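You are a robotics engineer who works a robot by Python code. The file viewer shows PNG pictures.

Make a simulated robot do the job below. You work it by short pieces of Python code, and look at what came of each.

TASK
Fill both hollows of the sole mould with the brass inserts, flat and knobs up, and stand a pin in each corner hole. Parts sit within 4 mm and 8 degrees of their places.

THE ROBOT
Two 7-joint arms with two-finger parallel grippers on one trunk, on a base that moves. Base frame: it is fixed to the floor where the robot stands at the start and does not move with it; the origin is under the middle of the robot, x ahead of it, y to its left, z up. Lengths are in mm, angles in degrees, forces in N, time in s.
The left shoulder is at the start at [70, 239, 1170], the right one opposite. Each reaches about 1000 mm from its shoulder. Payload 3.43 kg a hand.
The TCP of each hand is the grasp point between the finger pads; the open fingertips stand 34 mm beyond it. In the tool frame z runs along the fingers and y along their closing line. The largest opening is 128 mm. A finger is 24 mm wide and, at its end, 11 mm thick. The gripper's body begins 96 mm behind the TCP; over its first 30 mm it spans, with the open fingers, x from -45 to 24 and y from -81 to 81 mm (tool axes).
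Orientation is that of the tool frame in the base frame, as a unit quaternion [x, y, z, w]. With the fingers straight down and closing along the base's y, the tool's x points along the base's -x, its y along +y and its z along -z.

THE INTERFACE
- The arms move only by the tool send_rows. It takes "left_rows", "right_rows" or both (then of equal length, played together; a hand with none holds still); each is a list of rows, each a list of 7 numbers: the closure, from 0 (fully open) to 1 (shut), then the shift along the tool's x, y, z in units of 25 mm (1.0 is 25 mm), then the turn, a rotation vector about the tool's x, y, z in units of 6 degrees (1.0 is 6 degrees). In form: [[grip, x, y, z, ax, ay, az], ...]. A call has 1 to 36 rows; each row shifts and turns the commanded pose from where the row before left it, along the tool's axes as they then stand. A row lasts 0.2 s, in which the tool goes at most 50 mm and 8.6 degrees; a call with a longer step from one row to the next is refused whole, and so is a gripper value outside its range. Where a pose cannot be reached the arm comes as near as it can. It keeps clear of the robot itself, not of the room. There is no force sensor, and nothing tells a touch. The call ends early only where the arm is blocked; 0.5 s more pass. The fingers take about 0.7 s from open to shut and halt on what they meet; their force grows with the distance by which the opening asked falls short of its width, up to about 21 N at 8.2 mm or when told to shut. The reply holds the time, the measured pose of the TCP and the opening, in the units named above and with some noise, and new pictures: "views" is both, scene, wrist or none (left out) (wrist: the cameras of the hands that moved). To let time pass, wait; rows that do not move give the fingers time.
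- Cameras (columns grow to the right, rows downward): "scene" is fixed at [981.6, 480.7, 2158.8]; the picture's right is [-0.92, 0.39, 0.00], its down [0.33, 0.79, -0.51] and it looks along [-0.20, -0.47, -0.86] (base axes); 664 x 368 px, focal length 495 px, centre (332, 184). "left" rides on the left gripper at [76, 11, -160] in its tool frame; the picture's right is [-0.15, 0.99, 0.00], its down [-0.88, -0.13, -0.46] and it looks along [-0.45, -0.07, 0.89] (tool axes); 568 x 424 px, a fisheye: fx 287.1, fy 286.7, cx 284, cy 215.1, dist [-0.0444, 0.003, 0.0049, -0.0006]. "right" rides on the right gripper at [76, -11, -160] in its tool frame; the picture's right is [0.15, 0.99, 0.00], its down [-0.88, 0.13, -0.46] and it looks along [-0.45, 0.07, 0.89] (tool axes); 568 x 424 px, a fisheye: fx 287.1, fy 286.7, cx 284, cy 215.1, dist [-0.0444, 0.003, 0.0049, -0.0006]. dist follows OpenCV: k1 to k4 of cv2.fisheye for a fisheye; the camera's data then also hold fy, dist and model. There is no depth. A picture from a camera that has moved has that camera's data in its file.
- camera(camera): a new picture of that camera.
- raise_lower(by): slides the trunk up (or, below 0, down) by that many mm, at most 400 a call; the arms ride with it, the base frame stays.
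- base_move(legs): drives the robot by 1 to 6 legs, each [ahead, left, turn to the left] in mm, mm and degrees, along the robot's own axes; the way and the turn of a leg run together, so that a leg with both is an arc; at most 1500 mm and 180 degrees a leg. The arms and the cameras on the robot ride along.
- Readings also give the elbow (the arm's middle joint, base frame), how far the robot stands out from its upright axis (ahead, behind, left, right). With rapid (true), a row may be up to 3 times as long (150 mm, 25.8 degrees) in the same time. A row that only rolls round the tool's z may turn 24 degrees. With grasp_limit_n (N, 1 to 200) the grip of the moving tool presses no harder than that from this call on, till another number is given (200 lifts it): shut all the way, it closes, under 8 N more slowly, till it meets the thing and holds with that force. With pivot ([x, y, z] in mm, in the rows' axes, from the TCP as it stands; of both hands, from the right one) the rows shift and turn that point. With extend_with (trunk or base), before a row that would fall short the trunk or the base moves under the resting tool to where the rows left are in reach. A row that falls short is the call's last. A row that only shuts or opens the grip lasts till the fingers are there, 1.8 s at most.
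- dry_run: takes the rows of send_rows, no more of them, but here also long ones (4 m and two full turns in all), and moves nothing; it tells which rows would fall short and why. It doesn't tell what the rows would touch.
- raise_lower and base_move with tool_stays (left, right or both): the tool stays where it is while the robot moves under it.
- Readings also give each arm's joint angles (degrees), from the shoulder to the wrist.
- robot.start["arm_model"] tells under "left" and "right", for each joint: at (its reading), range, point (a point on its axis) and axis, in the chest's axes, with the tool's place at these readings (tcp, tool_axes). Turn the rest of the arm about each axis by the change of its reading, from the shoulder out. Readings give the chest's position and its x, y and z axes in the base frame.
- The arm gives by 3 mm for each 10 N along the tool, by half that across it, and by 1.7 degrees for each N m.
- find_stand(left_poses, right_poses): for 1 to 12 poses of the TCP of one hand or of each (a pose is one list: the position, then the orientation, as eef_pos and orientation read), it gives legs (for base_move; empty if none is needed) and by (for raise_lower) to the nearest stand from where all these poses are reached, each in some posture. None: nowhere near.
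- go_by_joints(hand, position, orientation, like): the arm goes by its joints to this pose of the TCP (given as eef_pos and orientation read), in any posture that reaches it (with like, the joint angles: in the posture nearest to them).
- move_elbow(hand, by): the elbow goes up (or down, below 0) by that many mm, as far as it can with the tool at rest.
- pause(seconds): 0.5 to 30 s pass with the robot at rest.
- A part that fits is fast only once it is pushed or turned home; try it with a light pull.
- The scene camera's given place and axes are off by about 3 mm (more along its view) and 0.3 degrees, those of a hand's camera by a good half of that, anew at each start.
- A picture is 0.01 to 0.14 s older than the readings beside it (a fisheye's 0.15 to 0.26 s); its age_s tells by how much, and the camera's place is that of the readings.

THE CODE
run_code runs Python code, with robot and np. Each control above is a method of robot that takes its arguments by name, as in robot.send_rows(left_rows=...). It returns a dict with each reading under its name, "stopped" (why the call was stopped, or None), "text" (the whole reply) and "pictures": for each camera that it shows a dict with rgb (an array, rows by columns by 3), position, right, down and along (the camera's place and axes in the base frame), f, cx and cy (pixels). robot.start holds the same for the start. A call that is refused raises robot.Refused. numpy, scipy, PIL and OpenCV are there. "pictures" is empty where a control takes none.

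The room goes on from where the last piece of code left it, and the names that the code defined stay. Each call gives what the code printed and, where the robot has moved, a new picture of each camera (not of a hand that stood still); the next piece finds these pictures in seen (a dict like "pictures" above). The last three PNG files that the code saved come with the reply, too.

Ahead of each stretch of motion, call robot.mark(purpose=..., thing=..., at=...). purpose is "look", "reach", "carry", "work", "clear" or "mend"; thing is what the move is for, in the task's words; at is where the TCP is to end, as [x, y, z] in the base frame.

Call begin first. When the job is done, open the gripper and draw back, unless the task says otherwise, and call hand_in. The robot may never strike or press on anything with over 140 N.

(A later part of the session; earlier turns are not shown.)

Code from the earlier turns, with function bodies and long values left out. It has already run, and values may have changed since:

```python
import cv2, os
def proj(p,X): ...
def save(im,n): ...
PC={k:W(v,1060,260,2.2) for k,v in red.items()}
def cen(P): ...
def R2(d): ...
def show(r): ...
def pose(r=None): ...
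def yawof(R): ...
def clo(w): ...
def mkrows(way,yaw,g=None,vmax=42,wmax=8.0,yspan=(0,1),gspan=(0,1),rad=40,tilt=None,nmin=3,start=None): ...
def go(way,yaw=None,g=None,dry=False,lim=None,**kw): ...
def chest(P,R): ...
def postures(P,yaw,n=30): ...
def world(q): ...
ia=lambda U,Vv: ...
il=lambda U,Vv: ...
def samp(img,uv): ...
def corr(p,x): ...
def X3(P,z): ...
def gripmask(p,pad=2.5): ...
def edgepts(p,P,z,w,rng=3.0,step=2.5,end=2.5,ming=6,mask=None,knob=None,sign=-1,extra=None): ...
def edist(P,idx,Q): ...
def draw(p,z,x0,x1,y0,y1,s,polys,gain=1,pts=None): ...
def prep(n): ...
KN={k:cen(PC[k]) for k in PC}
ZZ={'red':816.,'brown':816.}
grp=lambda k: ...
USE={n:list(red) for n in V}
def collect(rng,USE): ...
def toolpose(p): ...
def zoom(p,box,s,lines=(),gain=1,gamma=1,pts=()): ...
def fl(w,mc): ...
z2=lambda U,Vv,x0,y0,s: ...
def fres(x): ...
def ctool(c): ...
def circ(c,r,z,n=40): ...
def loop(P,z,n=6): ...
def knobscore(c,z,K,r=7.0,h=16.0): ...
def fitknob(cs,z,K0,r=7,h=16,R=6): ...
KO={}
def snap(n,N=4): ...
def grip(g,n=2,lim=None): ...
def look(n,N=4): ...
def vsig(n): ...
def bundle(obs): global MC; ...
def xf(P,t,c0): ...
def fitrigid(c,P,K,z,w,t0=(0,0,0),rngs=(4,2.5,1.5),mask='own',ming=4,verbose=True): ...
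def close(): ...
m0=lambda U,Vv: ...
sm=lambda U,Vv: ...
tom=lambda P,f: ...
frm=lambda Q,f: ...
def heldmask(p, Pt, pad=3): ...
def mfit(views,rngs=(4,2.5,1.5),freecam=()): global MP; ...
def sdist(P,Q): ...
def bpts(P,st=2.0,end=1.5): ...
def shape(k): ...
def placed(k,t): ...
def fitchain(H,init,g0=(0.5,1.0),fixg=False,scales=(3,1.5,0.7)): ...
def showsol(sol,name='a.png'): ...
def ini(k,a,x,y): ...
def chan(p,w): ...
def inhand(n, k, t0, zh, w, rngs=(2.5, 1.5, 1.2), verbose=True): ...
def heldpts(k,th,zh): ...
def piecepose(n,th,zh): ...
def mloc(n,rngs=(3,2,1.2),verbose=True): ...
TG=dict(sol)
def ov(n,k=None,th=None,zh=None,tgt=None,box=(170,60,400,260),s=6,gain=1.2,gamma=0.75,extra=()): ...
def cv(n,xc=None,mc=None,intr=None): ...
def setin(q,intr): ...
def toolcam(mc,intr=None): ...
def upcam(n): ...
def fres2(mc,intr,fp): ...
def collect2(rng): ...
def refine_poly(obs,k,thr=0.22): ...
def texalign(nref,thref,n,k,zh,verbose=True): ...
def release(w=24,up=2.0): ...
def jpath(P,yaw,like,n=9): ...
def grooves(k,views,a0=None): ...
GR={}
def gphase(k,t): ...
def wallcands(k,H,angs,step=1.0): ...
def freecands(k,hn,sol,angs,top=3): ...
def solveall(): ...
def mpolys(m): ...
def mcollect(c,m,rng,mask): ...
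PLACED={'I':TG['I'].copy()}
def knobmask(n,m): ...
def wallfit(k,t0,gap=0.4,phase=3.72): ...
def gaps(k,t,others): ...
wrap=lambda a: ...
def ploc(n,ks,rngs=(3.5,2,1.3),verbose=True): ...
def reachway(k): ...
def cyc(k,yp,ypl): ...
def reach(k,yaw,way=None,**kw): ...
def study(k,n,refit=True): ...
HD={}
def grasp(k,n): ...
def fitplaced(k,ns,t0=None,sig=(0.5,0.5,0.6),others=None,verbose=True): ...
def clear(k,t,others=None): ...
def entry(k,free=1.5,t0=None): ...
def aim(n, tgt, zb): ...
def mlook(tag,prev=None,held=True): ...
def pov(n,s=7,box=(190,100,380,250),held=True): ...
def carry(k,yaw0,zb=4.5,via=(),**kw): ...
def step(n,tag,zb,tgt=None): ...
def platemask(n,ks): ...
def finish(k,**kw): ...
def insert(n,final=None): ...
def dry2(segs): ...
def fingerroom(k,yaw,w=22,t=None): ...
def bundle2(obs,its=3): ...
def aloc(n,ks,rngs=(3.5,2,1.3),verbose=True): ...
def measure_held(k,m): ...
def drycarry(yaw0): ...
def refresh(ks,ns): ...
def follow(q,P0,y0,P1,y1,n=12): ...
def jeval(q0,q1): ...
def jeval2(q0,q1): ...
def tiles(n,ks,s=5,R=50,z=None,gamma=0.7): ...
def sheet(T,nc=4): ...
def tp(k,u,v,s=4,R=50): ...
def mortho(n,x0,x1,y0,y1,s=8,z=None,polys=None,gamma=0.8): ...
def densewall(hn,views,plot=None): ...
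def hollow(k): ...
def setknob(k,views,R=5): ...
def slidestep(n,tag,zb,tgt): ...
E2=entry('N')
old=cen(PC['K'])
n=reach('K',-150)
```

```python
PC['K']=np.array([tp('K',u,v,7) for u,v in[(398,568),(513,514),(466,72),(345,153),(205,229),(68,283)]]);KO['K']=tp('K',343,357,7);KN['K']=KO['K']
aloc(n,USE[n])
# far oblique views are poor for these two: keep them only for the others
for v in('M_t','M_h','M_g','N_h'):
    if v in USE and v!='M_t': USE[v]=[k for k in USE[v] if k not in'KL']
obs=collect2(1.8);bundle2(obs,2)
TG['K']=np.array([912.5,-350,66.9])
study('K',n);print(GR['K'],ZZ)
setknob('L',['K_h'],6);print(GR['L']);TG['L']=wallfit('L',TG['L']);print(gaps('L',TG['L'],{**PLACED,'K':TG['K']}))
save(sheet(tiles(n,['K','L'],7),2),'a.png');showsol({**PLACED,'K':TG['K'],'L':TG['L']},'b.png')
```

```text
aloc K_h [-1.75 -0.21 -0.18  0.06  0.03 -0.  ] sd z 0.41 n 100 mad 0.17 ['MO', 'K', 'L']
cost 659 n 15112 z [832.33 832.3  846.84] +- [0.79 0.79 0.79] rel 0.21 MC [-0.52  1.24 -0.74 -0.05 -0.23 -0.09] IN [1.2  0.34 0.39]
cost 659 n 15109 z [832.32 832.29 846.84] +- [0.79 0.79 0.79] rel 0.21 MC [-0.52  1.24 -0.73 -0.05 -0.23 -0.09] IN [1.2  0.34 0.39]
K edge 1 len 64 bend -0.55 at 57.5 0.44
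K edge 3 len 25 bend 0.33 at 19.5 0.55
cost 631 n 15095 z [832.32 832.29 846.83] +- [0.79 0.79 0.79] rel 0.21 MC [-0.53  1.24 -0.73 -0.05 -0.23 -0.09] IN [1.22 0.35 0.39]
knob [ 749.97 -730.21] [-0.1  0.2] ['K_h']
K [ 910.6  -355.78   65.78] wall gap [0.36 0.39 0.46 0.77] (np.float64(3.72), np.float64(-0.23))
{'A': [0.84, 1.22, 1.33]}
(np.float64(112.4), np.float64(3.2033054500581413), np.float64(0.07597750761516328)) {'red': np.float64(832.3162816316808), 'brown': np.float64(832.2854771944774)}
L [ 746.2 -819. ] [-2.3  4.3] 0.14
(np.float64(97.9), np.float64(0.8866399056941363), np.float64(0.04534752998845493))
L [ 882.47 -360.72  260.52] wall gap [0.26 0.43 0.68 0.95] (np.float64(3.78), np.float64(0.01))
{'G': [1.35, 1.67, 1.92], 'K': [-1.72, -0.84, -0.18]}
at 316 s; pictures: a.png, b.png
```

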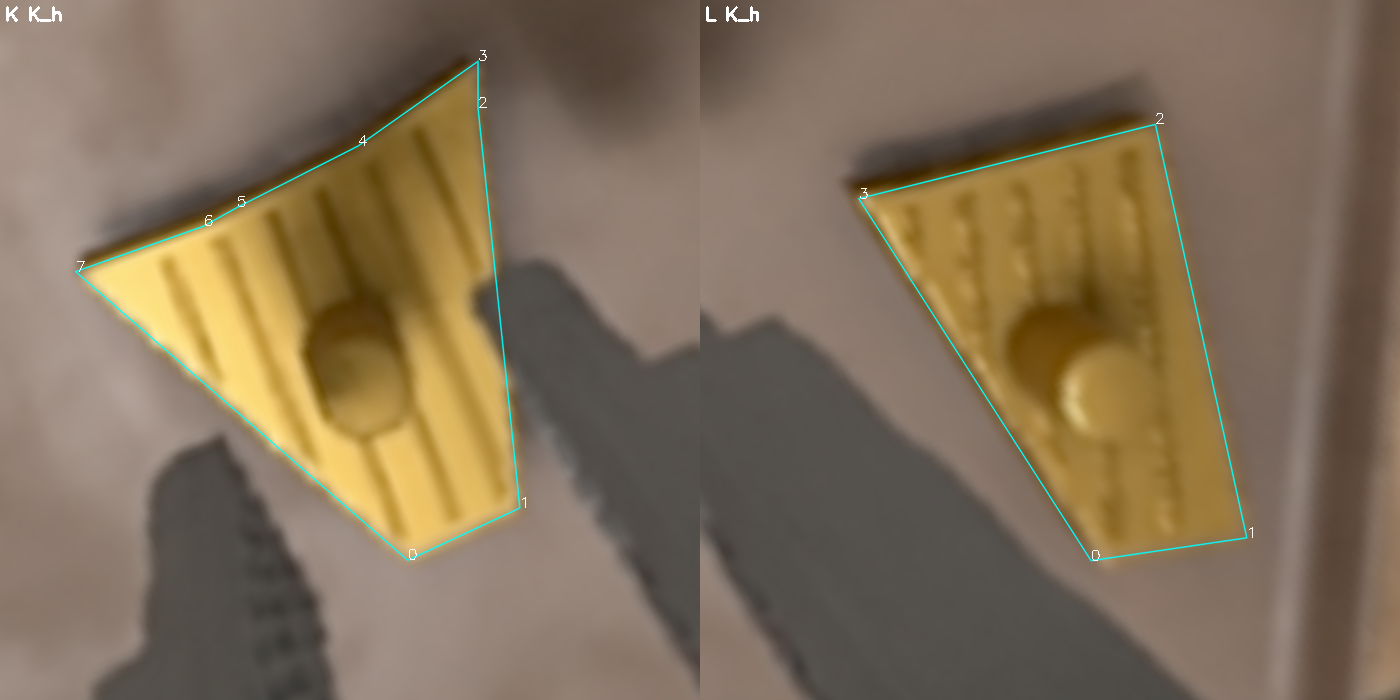

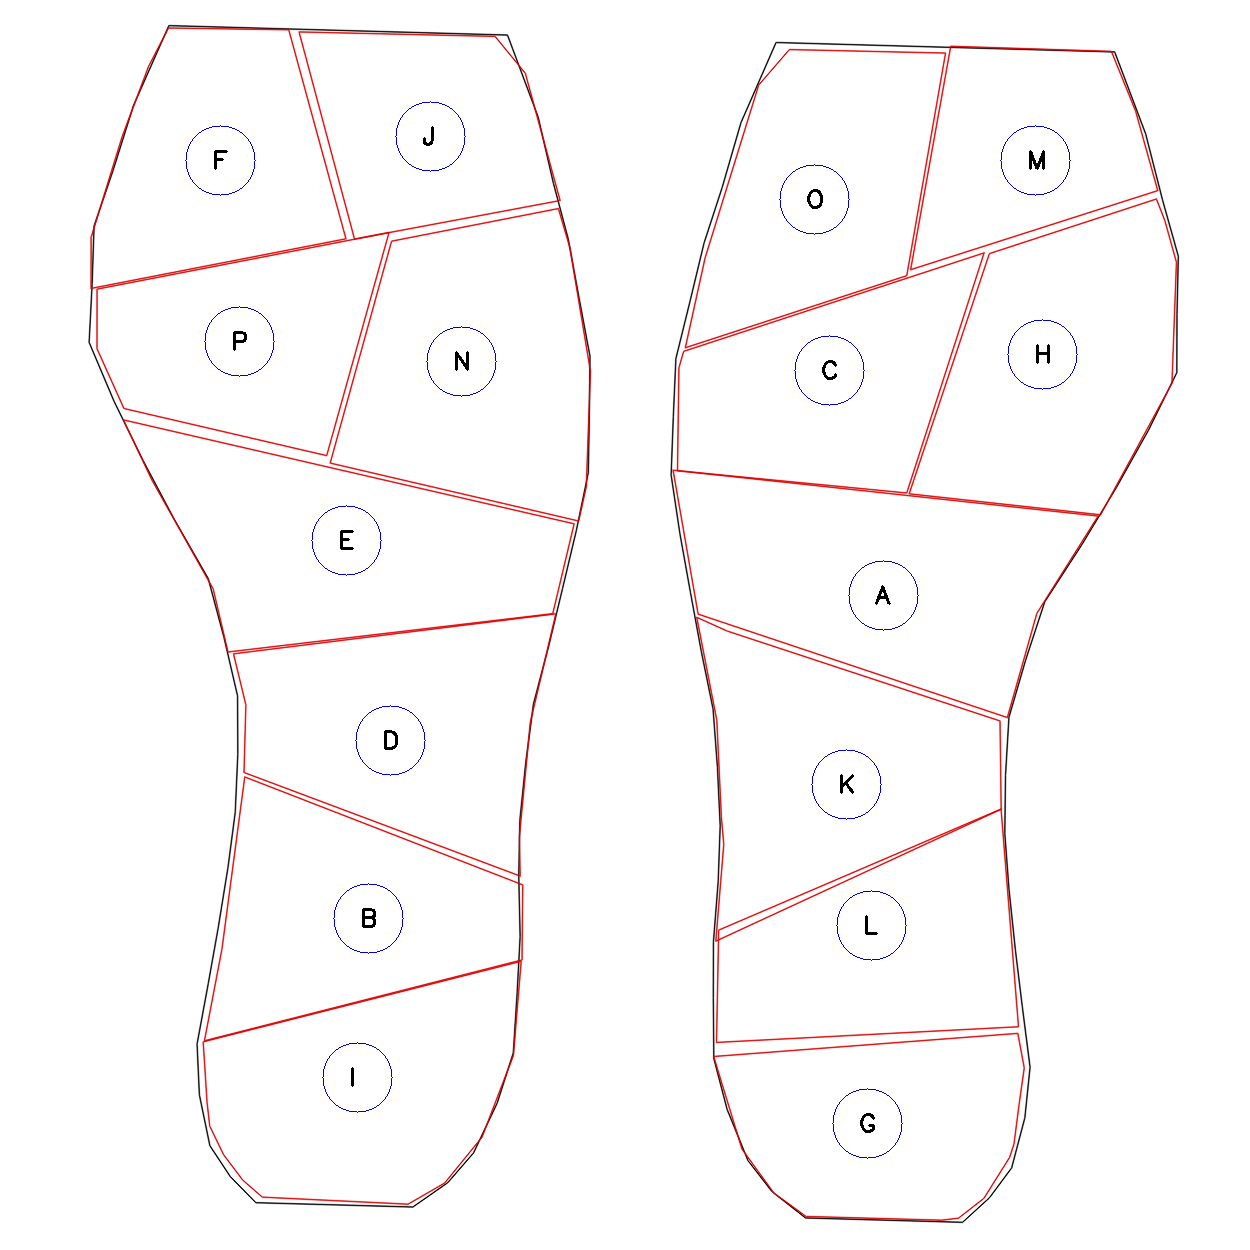

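```python
PC['K']=np.delete(PC['K'],[2,5],0);obs=collect2(1.5);bundle2(obs,2);TG['K']=wallfit('K',TG['K'])
for k in 'AG': refresh([k],['O_a','O_b','O_c','O_d','J_c','J_d'])
print(gaps('K',TG['K'],PLACED))
ZG=41.0
grasp('K','K_h');save(cv2.imread('a.png')[...,::-1],'b.png')
assert abs(HD['th'][0])<2.5 and abs(HD['th'][1])<2 and -43.5<HD['zh']<-39.3
HD['entry']=entry('K')
assert drycarry(-84);n=carry('K',-84,zb=5)
```

```text
cost 632 n 15096 z [832.32 832.29 846.83] +- [0.79 0.79 0.79] rel 0.21 MC [-0.53  1.24 -0.73 -0.05 -0.23 -0.09] IN [1.22 0.35 0.39]
K [ 910.58 -355.8    65.78] wall gap [0.39 0.43 0.47 0.65] (np.float64(3.71), np.float64(-0.23))
 placed A [ 948.2  -363.    177.63] vs [ 948.53 -363.09  177.05] n 166 mad 0.13
 placed G [ 842.35 -359.9   184.71] vs [ 842.9  -359.87  184.56] n 162 mad 0.1
{'A': [0.36, 0.67, 0.91]}
off [-0.1  2.6  1.2] move [ -0.2   1.5 -31.1]
t 317.1 n 4 P [ 749.2 -731.2  872.9] err [-0.8  1.5  0.8] rot err [ 0.19  0.17 -0.34] w 32.4 q [70.7, 29.4, -85.3, 85.4, 73.8, -83.8, -44.1] elb [811.7, -400.5, 1155.5]
w 13.8 None 318.6
K_g cam-tcp - cmd [1.2 2.7 1.4] reading - cmd [-0.7  1.6  0.7] rot [ 0.14 -0.32 -0.26]
 aloc K_g [-1.05 -0.2  -0.96 -0.03  0.    0.  ] sd z 0.42 n 87 mad 0.14 ['L', 'K']
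 aloc K_g [-0.54  0.44  0.43 -0.01  0.   -0.08] sd z 0.93 n 48 mad 0.11 ['L']
 rigid [  0.22  -0.31 150.26] n 49 mean 0.08 mad 0.12
before closing [  0.28  -0.33 -40.21] 150.25 tilt [-0.31 -0.11]
  nominal [ 910.58 -355.8    65.78] {'wall': 0.39, 'A': 0.35}
  entry [ 909.75 -356.24   65.56] {'wall': 0.53, 'A': 0.85}
18 every row is in reach
t 323.8 n 17 P [ 909.3 -357.5  900.6] err [ 1.5 -0.9  0.8] rot err [ 0.15  0.33 -0.2 ] w 13.8 q [59.6, 79.4, -78.2, 108.0, 79.1, -74.5, -5.4] elb [818.4, -37.7, 1232.2]
K_a cam-tcp - cmd [2.1 1.1 1.3] reading - cmd [ 1.8 -0.8  0.8] rot [-0.05  0.22 -0.27]
 mloc K_a [ 0.52  0.42 -0.92 -0.04  0.1  -0.11] n 481 mad 0.14
 tex K_a [  0.33  -0.28 149.96] ncc 0.88 6707
  K_a insert error [-0.25  0.72 -0.38] underside over rim 5.3 tilt [0.31 0.09]
at 324 s; pictures: scene, left, b.png, a.png
```

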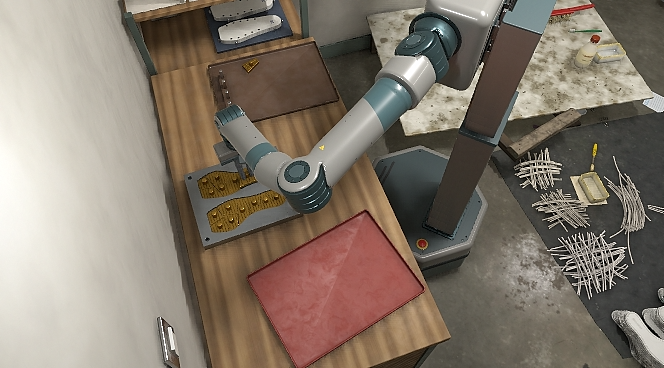

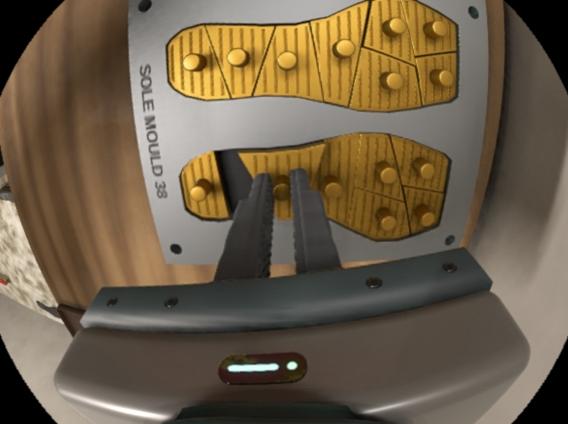

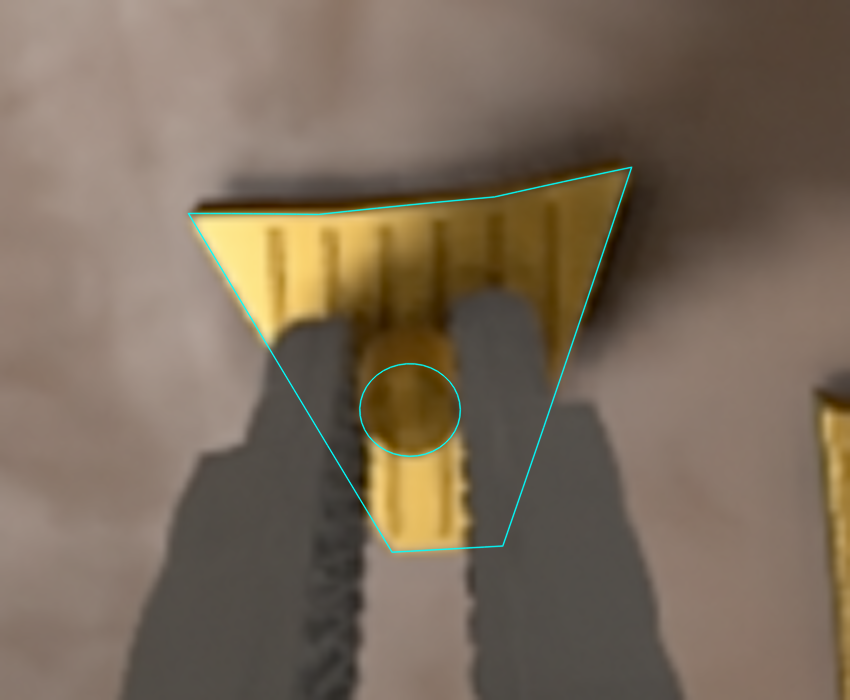

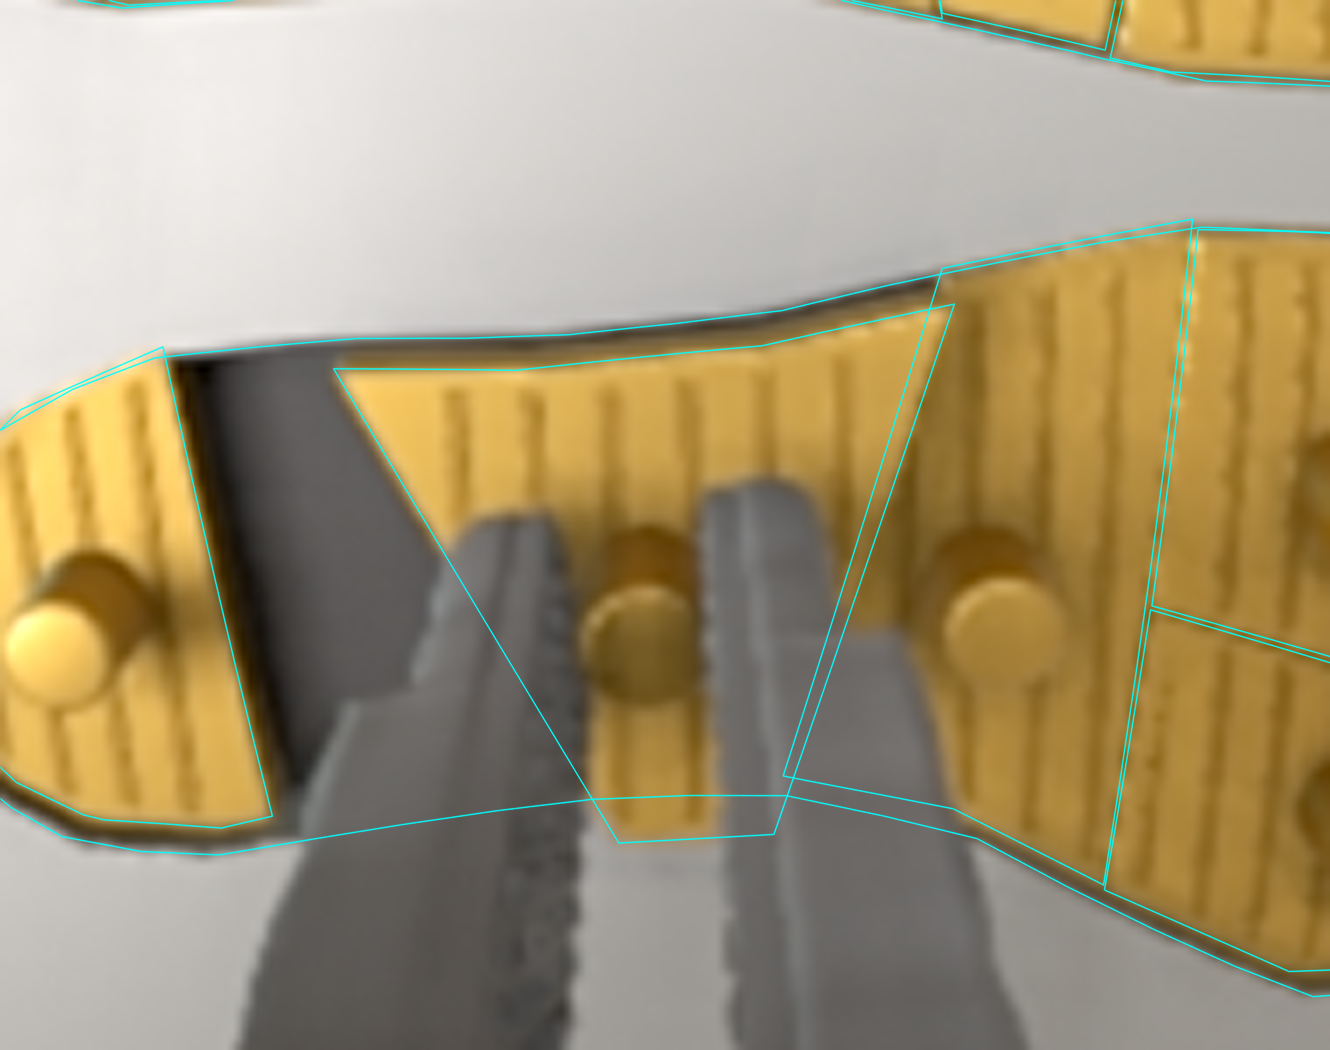

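```python
HD['ref']=n;HD['tex']=np.zeros(3)
n=step(n,'_a2',1.8)
if np.abs(HD['err'][:2]).max()<1.0:
    n,ok=insert(n,np.array([910.9,-355.9,65.7]));print(ok)
```

```text
K_a insert error [-0.25  0.72 -0.38] underside over rim 5.3 tilt [0.31 0.09]
t 325.1 n 2 P [ 908.7 -356.9  896.6] err [0.6 0.5 0.2] rot err [ 0.07  0.25 -0.16] w 13.8 q [59.4, 79.1, -78.3, 107.7, 79.0, -74.3, -5.0] elb [819.7, -44.0, 1229.2]
K_a2 cam-tcp - cmd [0.6 2.6 0.5] reading - cmd [0.6 0.4 0.1] rot [ 0.05  0.27 -0.14]
 mloc K_a2 [ 1.39 -1.04  0.02 -0.11  0.12 -0.07] n 471 mad 0.13
 tex K_a2 [  0.24  -0.31 150.24] ncc 1.0 6707
  K_a2 insert error [-0.71 -0.19  0.17] underside over rim 2.0 tilt [0.38 0.06]
  K_a2 insert error [-0.71 -0.19  0.17] underside over rim 2.0 tilt [0.38 0.06]
K_b cam-tcp - cmd [ 2.9 -1.   0.8] reading - cmd [ 0.9 -1.3  0.7] rot [ 0.16  0.01 -0.11]
 mloc K_b [-0.23  1.76 -0.59 -0.01  0.1  -0.13] n 458 mad 0.13
 tex K_b [  0.22  -0.31 150.22] ncc 0.99 6707
  K_b insert error [ 0.89 -0.34 -0.02] underside over rim -7.4 tilt [ 0.11 -0.15]
  K_b insert error [-0.26 -0.68 -0.16] underside over rim -7.4 tilt [ 0.11 -0.15]
t 328.5 n 3 P [ 910.4 -357.5  880.9] err [ 1.4 -1.  -0.2] rot err [-0.08 -0.08 -0.48] w 13.8 q [58.1, 78.4, -78.8, 106.6, 78.0, -72.6, -5.3] elb [821.3, -49.1, 1226.6]
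K_c cam-tcp - cmd [ 2.5 -0.9  1.8] reading - cmd [ 1.4 -1.  -0.2] rot [ 0.02  0.1  -0.4 ]
 mloc K_c [ 0.05  1.19 -0.02 -0.11  0.12 -0.12] n 448 mad 0.15
 tex K_c [  0.27  -0.3  150.54] ncc 0.94 6707
  K_c insert error [-0.23 -0.85 -0.29] underside over rim -12.0 tilt [0.22 0.08]
True
at 329 s; pictures: scene, left, a.png
```

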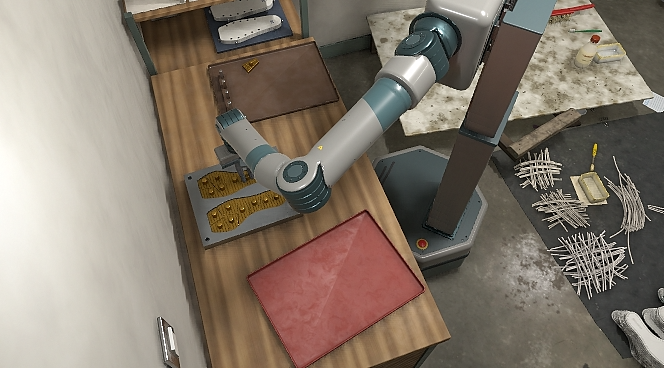

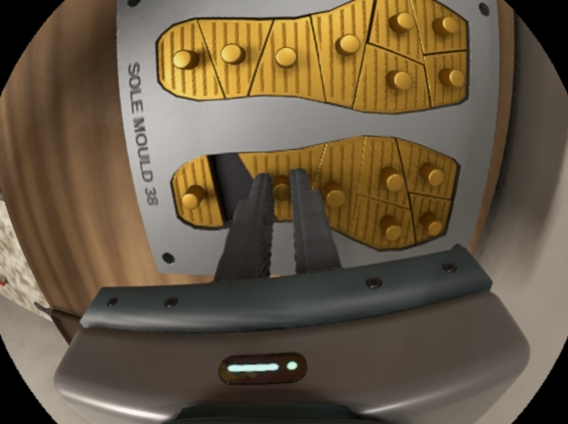

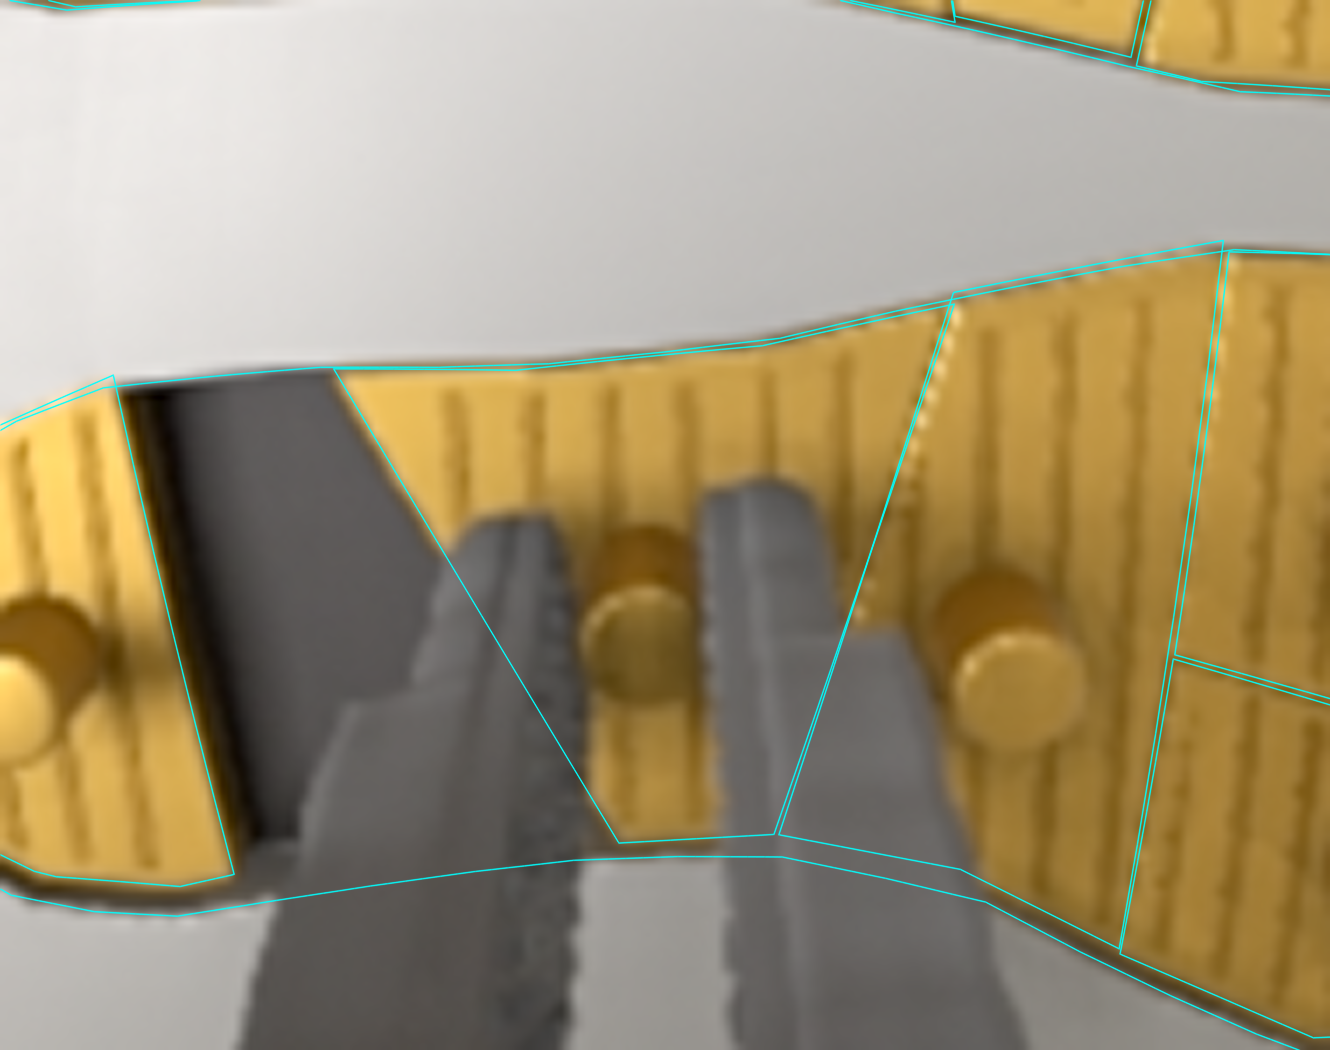

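```python
n=finish('K',w=21)
def edge(z,dy=0): x=np.linspace(490,1100,30);return np.c_[x,-885-0.066*(x-490)+dy,np.full(30,z)]
post=np.c_[np.full(20,500),np.full(20,-895),np.linspace(820,1300,20)]
T=[]
for v in('M_t','N_h','K_h','J_h'):
    c=cv(v);T.append(zoom(c,(0,0,568,424),1.3,[proj(c,edge(1075)),proj(c,edge(1100)),proj(c,edge(820)),proj(c,post)],gamma=0.7))
save(sheet(T,2),'a.png')
c=cv('scene');save(zoom(c,(100,0,380,140),5,[proj(c,edge(1075)),proj(c,edge(1100)),proj(c,edge(820)),proj(c,post)],gamma=0.7),'c.png')
```

```text
w 21.3 None
t 330.9 n 4 P [ 910.9 -356.6  937.7] err [ 1.9 -0.1 -0.3] rot err [-0.08 -0.08 -0.41] w 21.3 q [65.4, 80.8, -79.2, 109.7, 81.8, -78.5, -5.4] elb [814.7, -37.8, 1247.7]
K_d cam-tcp - cmd [2.4 1.4 2. ] reading - cmd [ 1.9 -0.  -0.2] rot [-0.07  0.23 -0.47]
 mloc K_d [-0.16 -0.64 -2.   -0.04  0.06 -0.03] n 564 mad 0.15
 placed K [ 910.34 -356.89   65.85] vs [ 910.67 -356.75   65.41] n 22 mad 0.05
at 331 s; pictures: scene, left, b.png, a.png, c.png
```

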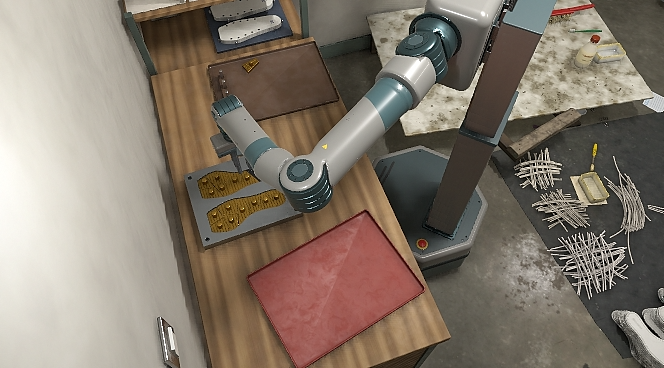

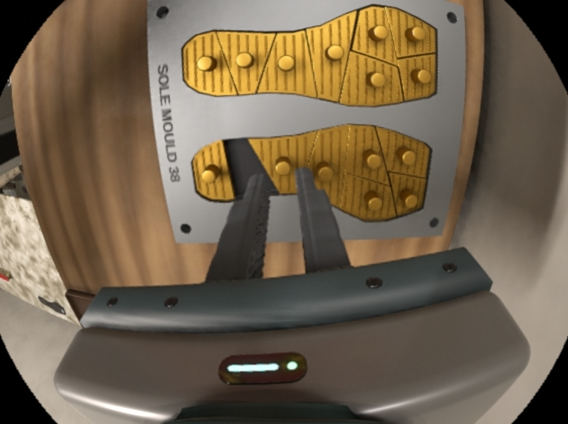

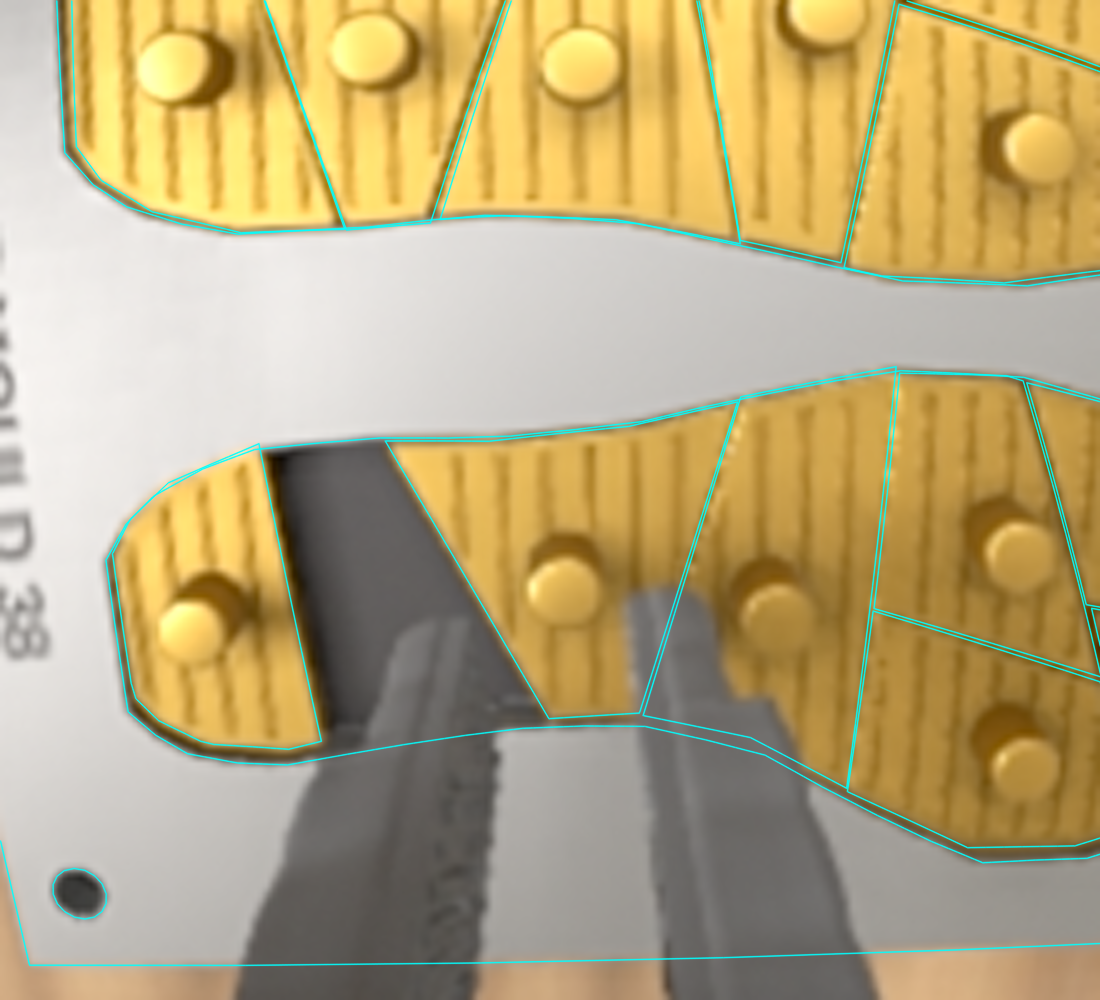

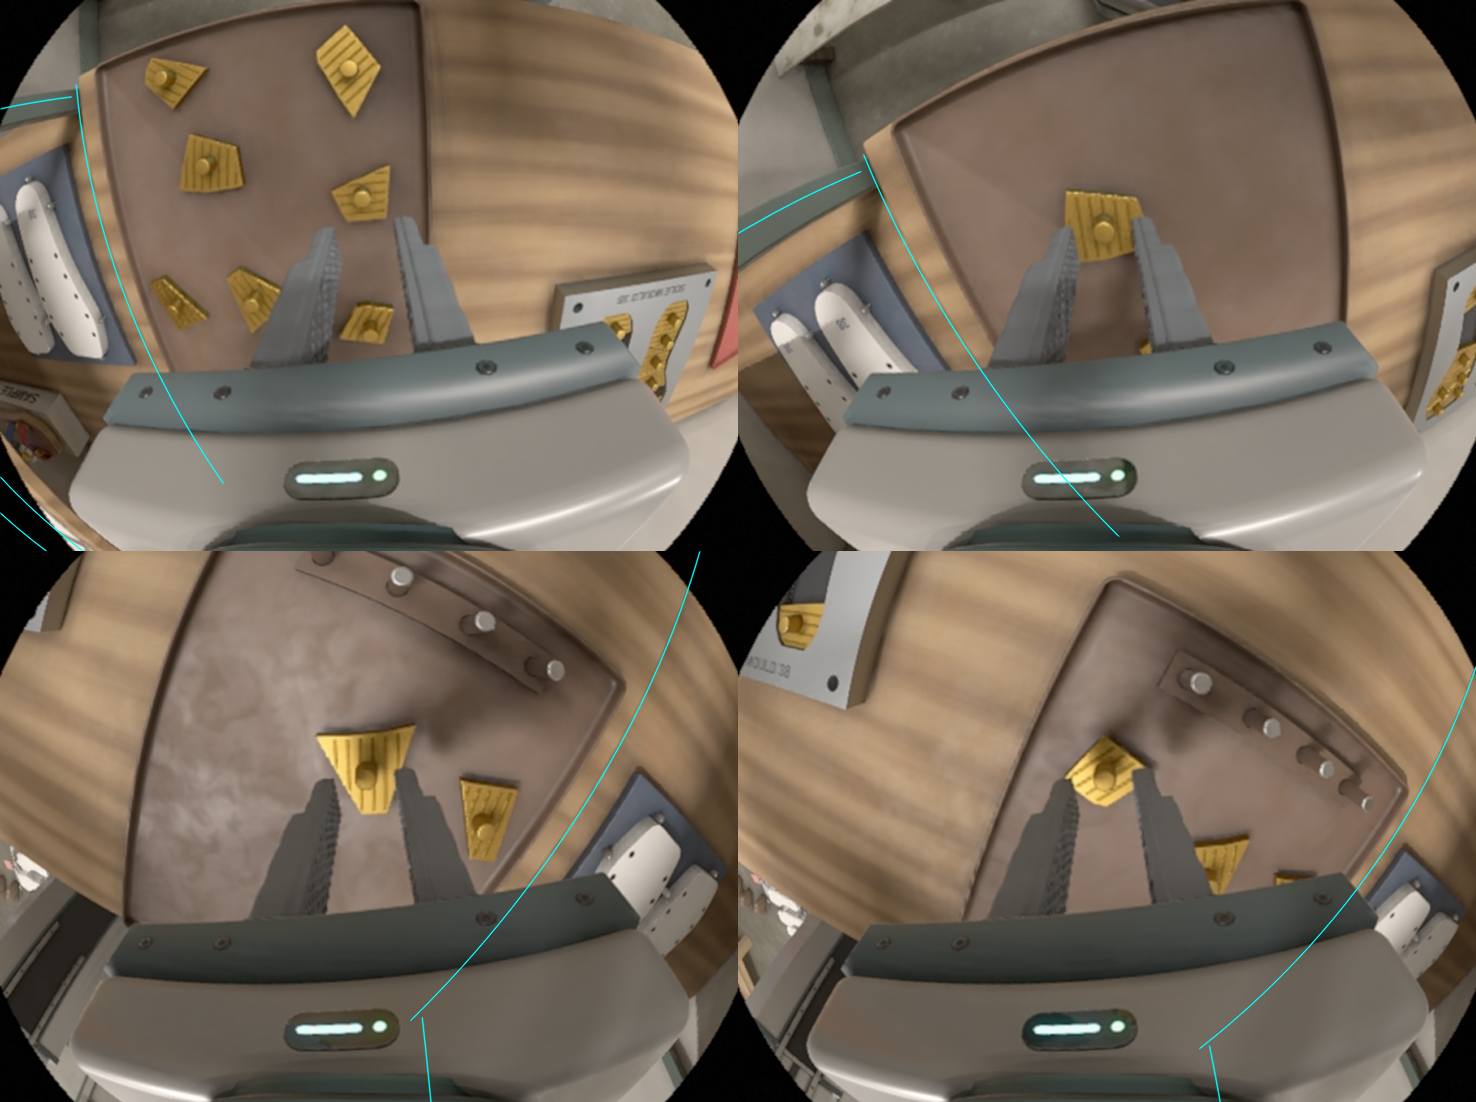

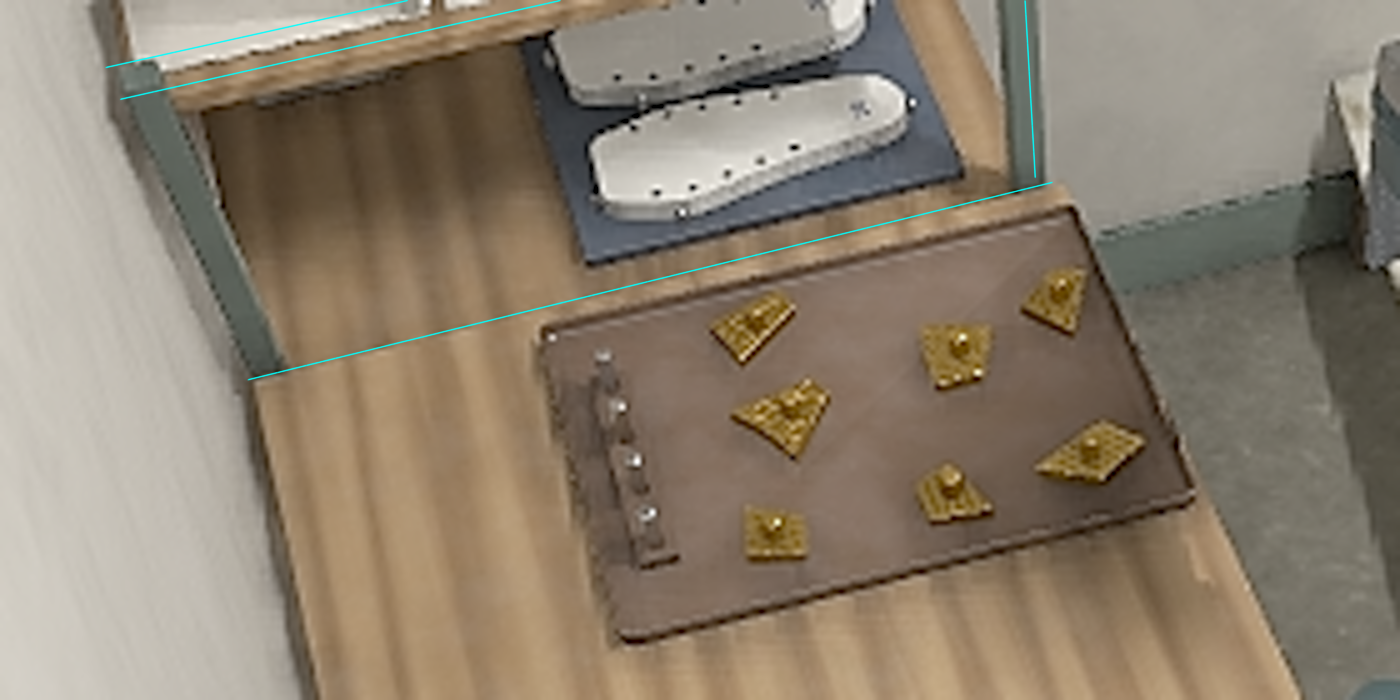

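```python
for k,vs_ in(('K',['K_d']),('G',['K_a','K_b','K_c','K_d'])): refresh([k],vs_)
print([(y,fingerroom('L',y,21)) for y in range(-30,31,10)]);cyc('L',-92,-191.5)
n=reach('L',-92);aloc(n,USE[n])
USE['M_t']=[k for k in USE['M_t'] if k!='L']
obs=collect2(2);bundle2(obs,2)
old=KO['L'].copy();KO['L'],sc=fitknob([cv(n),cv('K_h')],ZZ['brown'],old,6.8,16,5);KN['L']=KO['L'];TG['L'][:2]+=R2(TG['L'][2])@(KO['L']-old)
study('L',n);print(GR['L']);e=entry('L')
```

```text
placed K [ 910.34 -356.89   65.93] vs [ 910.34 -356.89   65.85] n 22 mad 0.05
 placed G [ 842.45 -359.89  184.79] vs [ 842.35 -359.9   184.71] n 88 mad 0.08
[(-30, (3.6, 3.2)), (-20, (3.4, 5.9)), (-10, (4.1, 7.9)), (0, (5.5, 10.2)), (10, (5.8, 11.7)), (20, (4.3, 9.2)), (30, (3.5, 7.1))]
[11, 22] every row is in reach
t 336.0 n 17 P [ 745.1 -822.4  903.6] err [-1.1 -0.7  0.5] rot err [ 0.33  0.16 -0.27] w 31.9 q [74.0, 17.1, -82.2, 67.3, 74.8, -86.9, 7.3] elb [771.3, -480.4, 1170.6]
L_h cam-tcp - cmd [-1.   0.7  2. ] reading - cmd [-0.9 -0.6  0.5] rot [ 0.37  0.05 -0.29]
 ploc L_h [ 0.19  1.51  0.6   0.01  0.   -0.01] n 40 mad 0.2 ['L']
 aloc L_h [ 0.19  1.51  0.6   0.01  0.   -0.01] sd z 0.99 n 40 mad 0.2 ['L']
cost 675 n 15297 z [832.36 832.33 846.89] +- [0.78 0.79 0.79] rel 0.21 MC [-0.51  1.25 -0.75 -0.05 -0.23 -0.09] IN [1.2  0.36 0.39]
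cost 665 n 15291 z [832.36 832.33 846.89] +- [0.78 0.79 0.79] rel 0.21 MC [-0.51  1.25 -0.75 -0.06 -0.23 -0.09] IN [1.2  0.37 0.39]
L edge 2 len 44 bend -0.61 at 33.5 0.38
cost 637 n 15278 z [832.36 832.32 846.89] +- [0.78 0.79 0.79] rel 0.21 MC [-0.51  1.25 -0.75 -0.06 -0.23 -0.09] IN [1.22 0.37 0.4 ]
knob [ 746.23 -819.52] [-0.2 -0.1] ['L_h']
L [ 881.82 -360.65  260.68] wall gap [0.3  0.51 0.63 0.98] (np.float64(3.8), np.float64(-0.02))
{'G': [1.17, 1.57, 1.89], 'K': [-0.78, -0.43, -0.16]}
(np.float64(97.7), np.float64(1.548739771235271), np.float64(0.06181632286461122))
  nominal [ 881.82 -360.65  260.68] {'wall': 0.3, 'G': 1.15, 'K': -0.76}
  entry [ 880.64 -360.66  261.51] {'wall': 0.58, 'G': 0.38, 'K': 0.49}
at 337 s; pictures: scene, left, a.png
```

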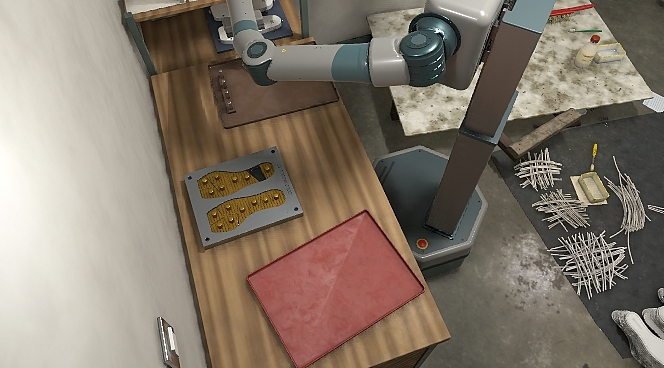

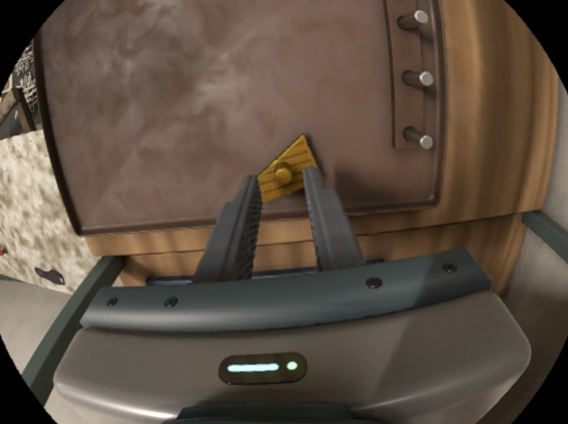

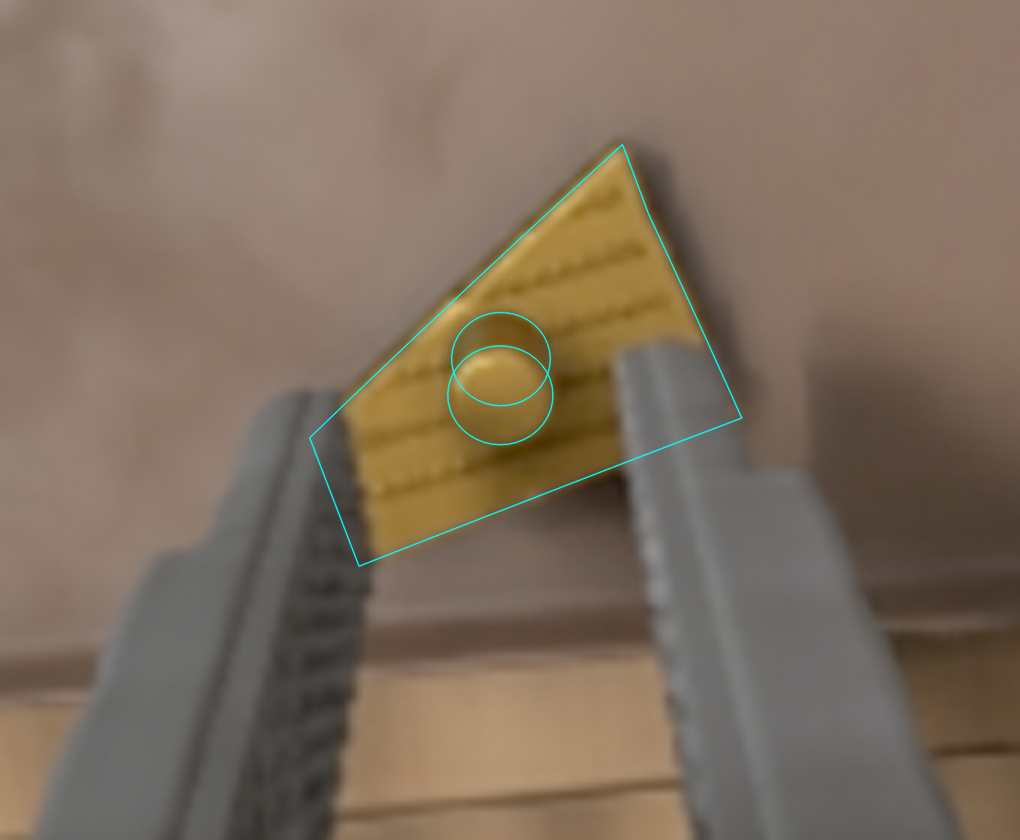

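```python
ZG=41.0
grasp('L','L_h');save(cv2.imread('a.png')[...,::-1],'b.png')
assert abs(HD['th'][0])<2.5 and abs(HD['th'][1])<2 and -43.5<HD['zh']<-39.3
HD['entry']=entry('L')
assert drycarry(-191);n=carry('L',-191,zb=5,yspan=(0.25,0.9))
```

```text
off [-0.6  1.4  1.6] move [  0.6   0.7 -31.4]
t 337.9 n 5 P [ 744.8 -819.3  872.2] err [-2.1  1.7  0.5] rot err [ 0.41  0.07 -0.11] w 31.9 q [71.6, 16.5, -82.7, 65.3, 73.3, -84.6, 6.3] elb [763.2, -483.0, 1152.3]
w 14.1 None 339.0
L_g cam-tcp - cmd [ 0.3  1.2 -0. ] reading - cmd [-2.   2.1  0.4] rot [-0.01  0.15 -0.18]
 aloc L_g [-0.55  0.83  0.33  0.01  0.01 -0.04] sd z 1.2 n 20 mad 0.12 ['L']
 rigid [ 0.71 -0.15 92.51] n 25 mean -0.06 mad 0.06
before closing [  0.63  -0.21 -39.65] 92.22 tilt [0.16 0.01]
  nominal [ 881.82 -360.65  260.68] {'wall': 0.3, 'G': 1.15, 'K': -0.76}
  entry [ 880.64 -360.66  261.51] {'wall': 0.58, 'G': 0.38, 'K': 0.49}
20 every row is in reach
t 345.1 n 22 P [ 879.8 -360.3  898.8] err [ 0.6  1.3 -0.7] rot err [ 0.33 -0.15 -0.25] w 14.1 q [64.4, 79.7, -84.7, 113.2, 77.5, -73.7, -106.1] elb [819.2, -43.5, 1240.6]
L_a cam-tcp - cmd [1.  1.3 0.2] reading - cmd [ 0.5  1.1 -0.7] rot [ 0.18  0.03 -0.31]
 mloc L_a [ 0.91 -0.45  0.42  0.05  0.07  0.08] n 419 mad 0.09
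 tex L_a [ 0.12  0.12 92.01] ncc 0.5 2051
  L_a insert error [-0.48  0.35 -0.22] underside over rim 5.7 tilt [ 0.09 -0.22]
at 346 s; pictures: scene, left, b.png, a.png
```

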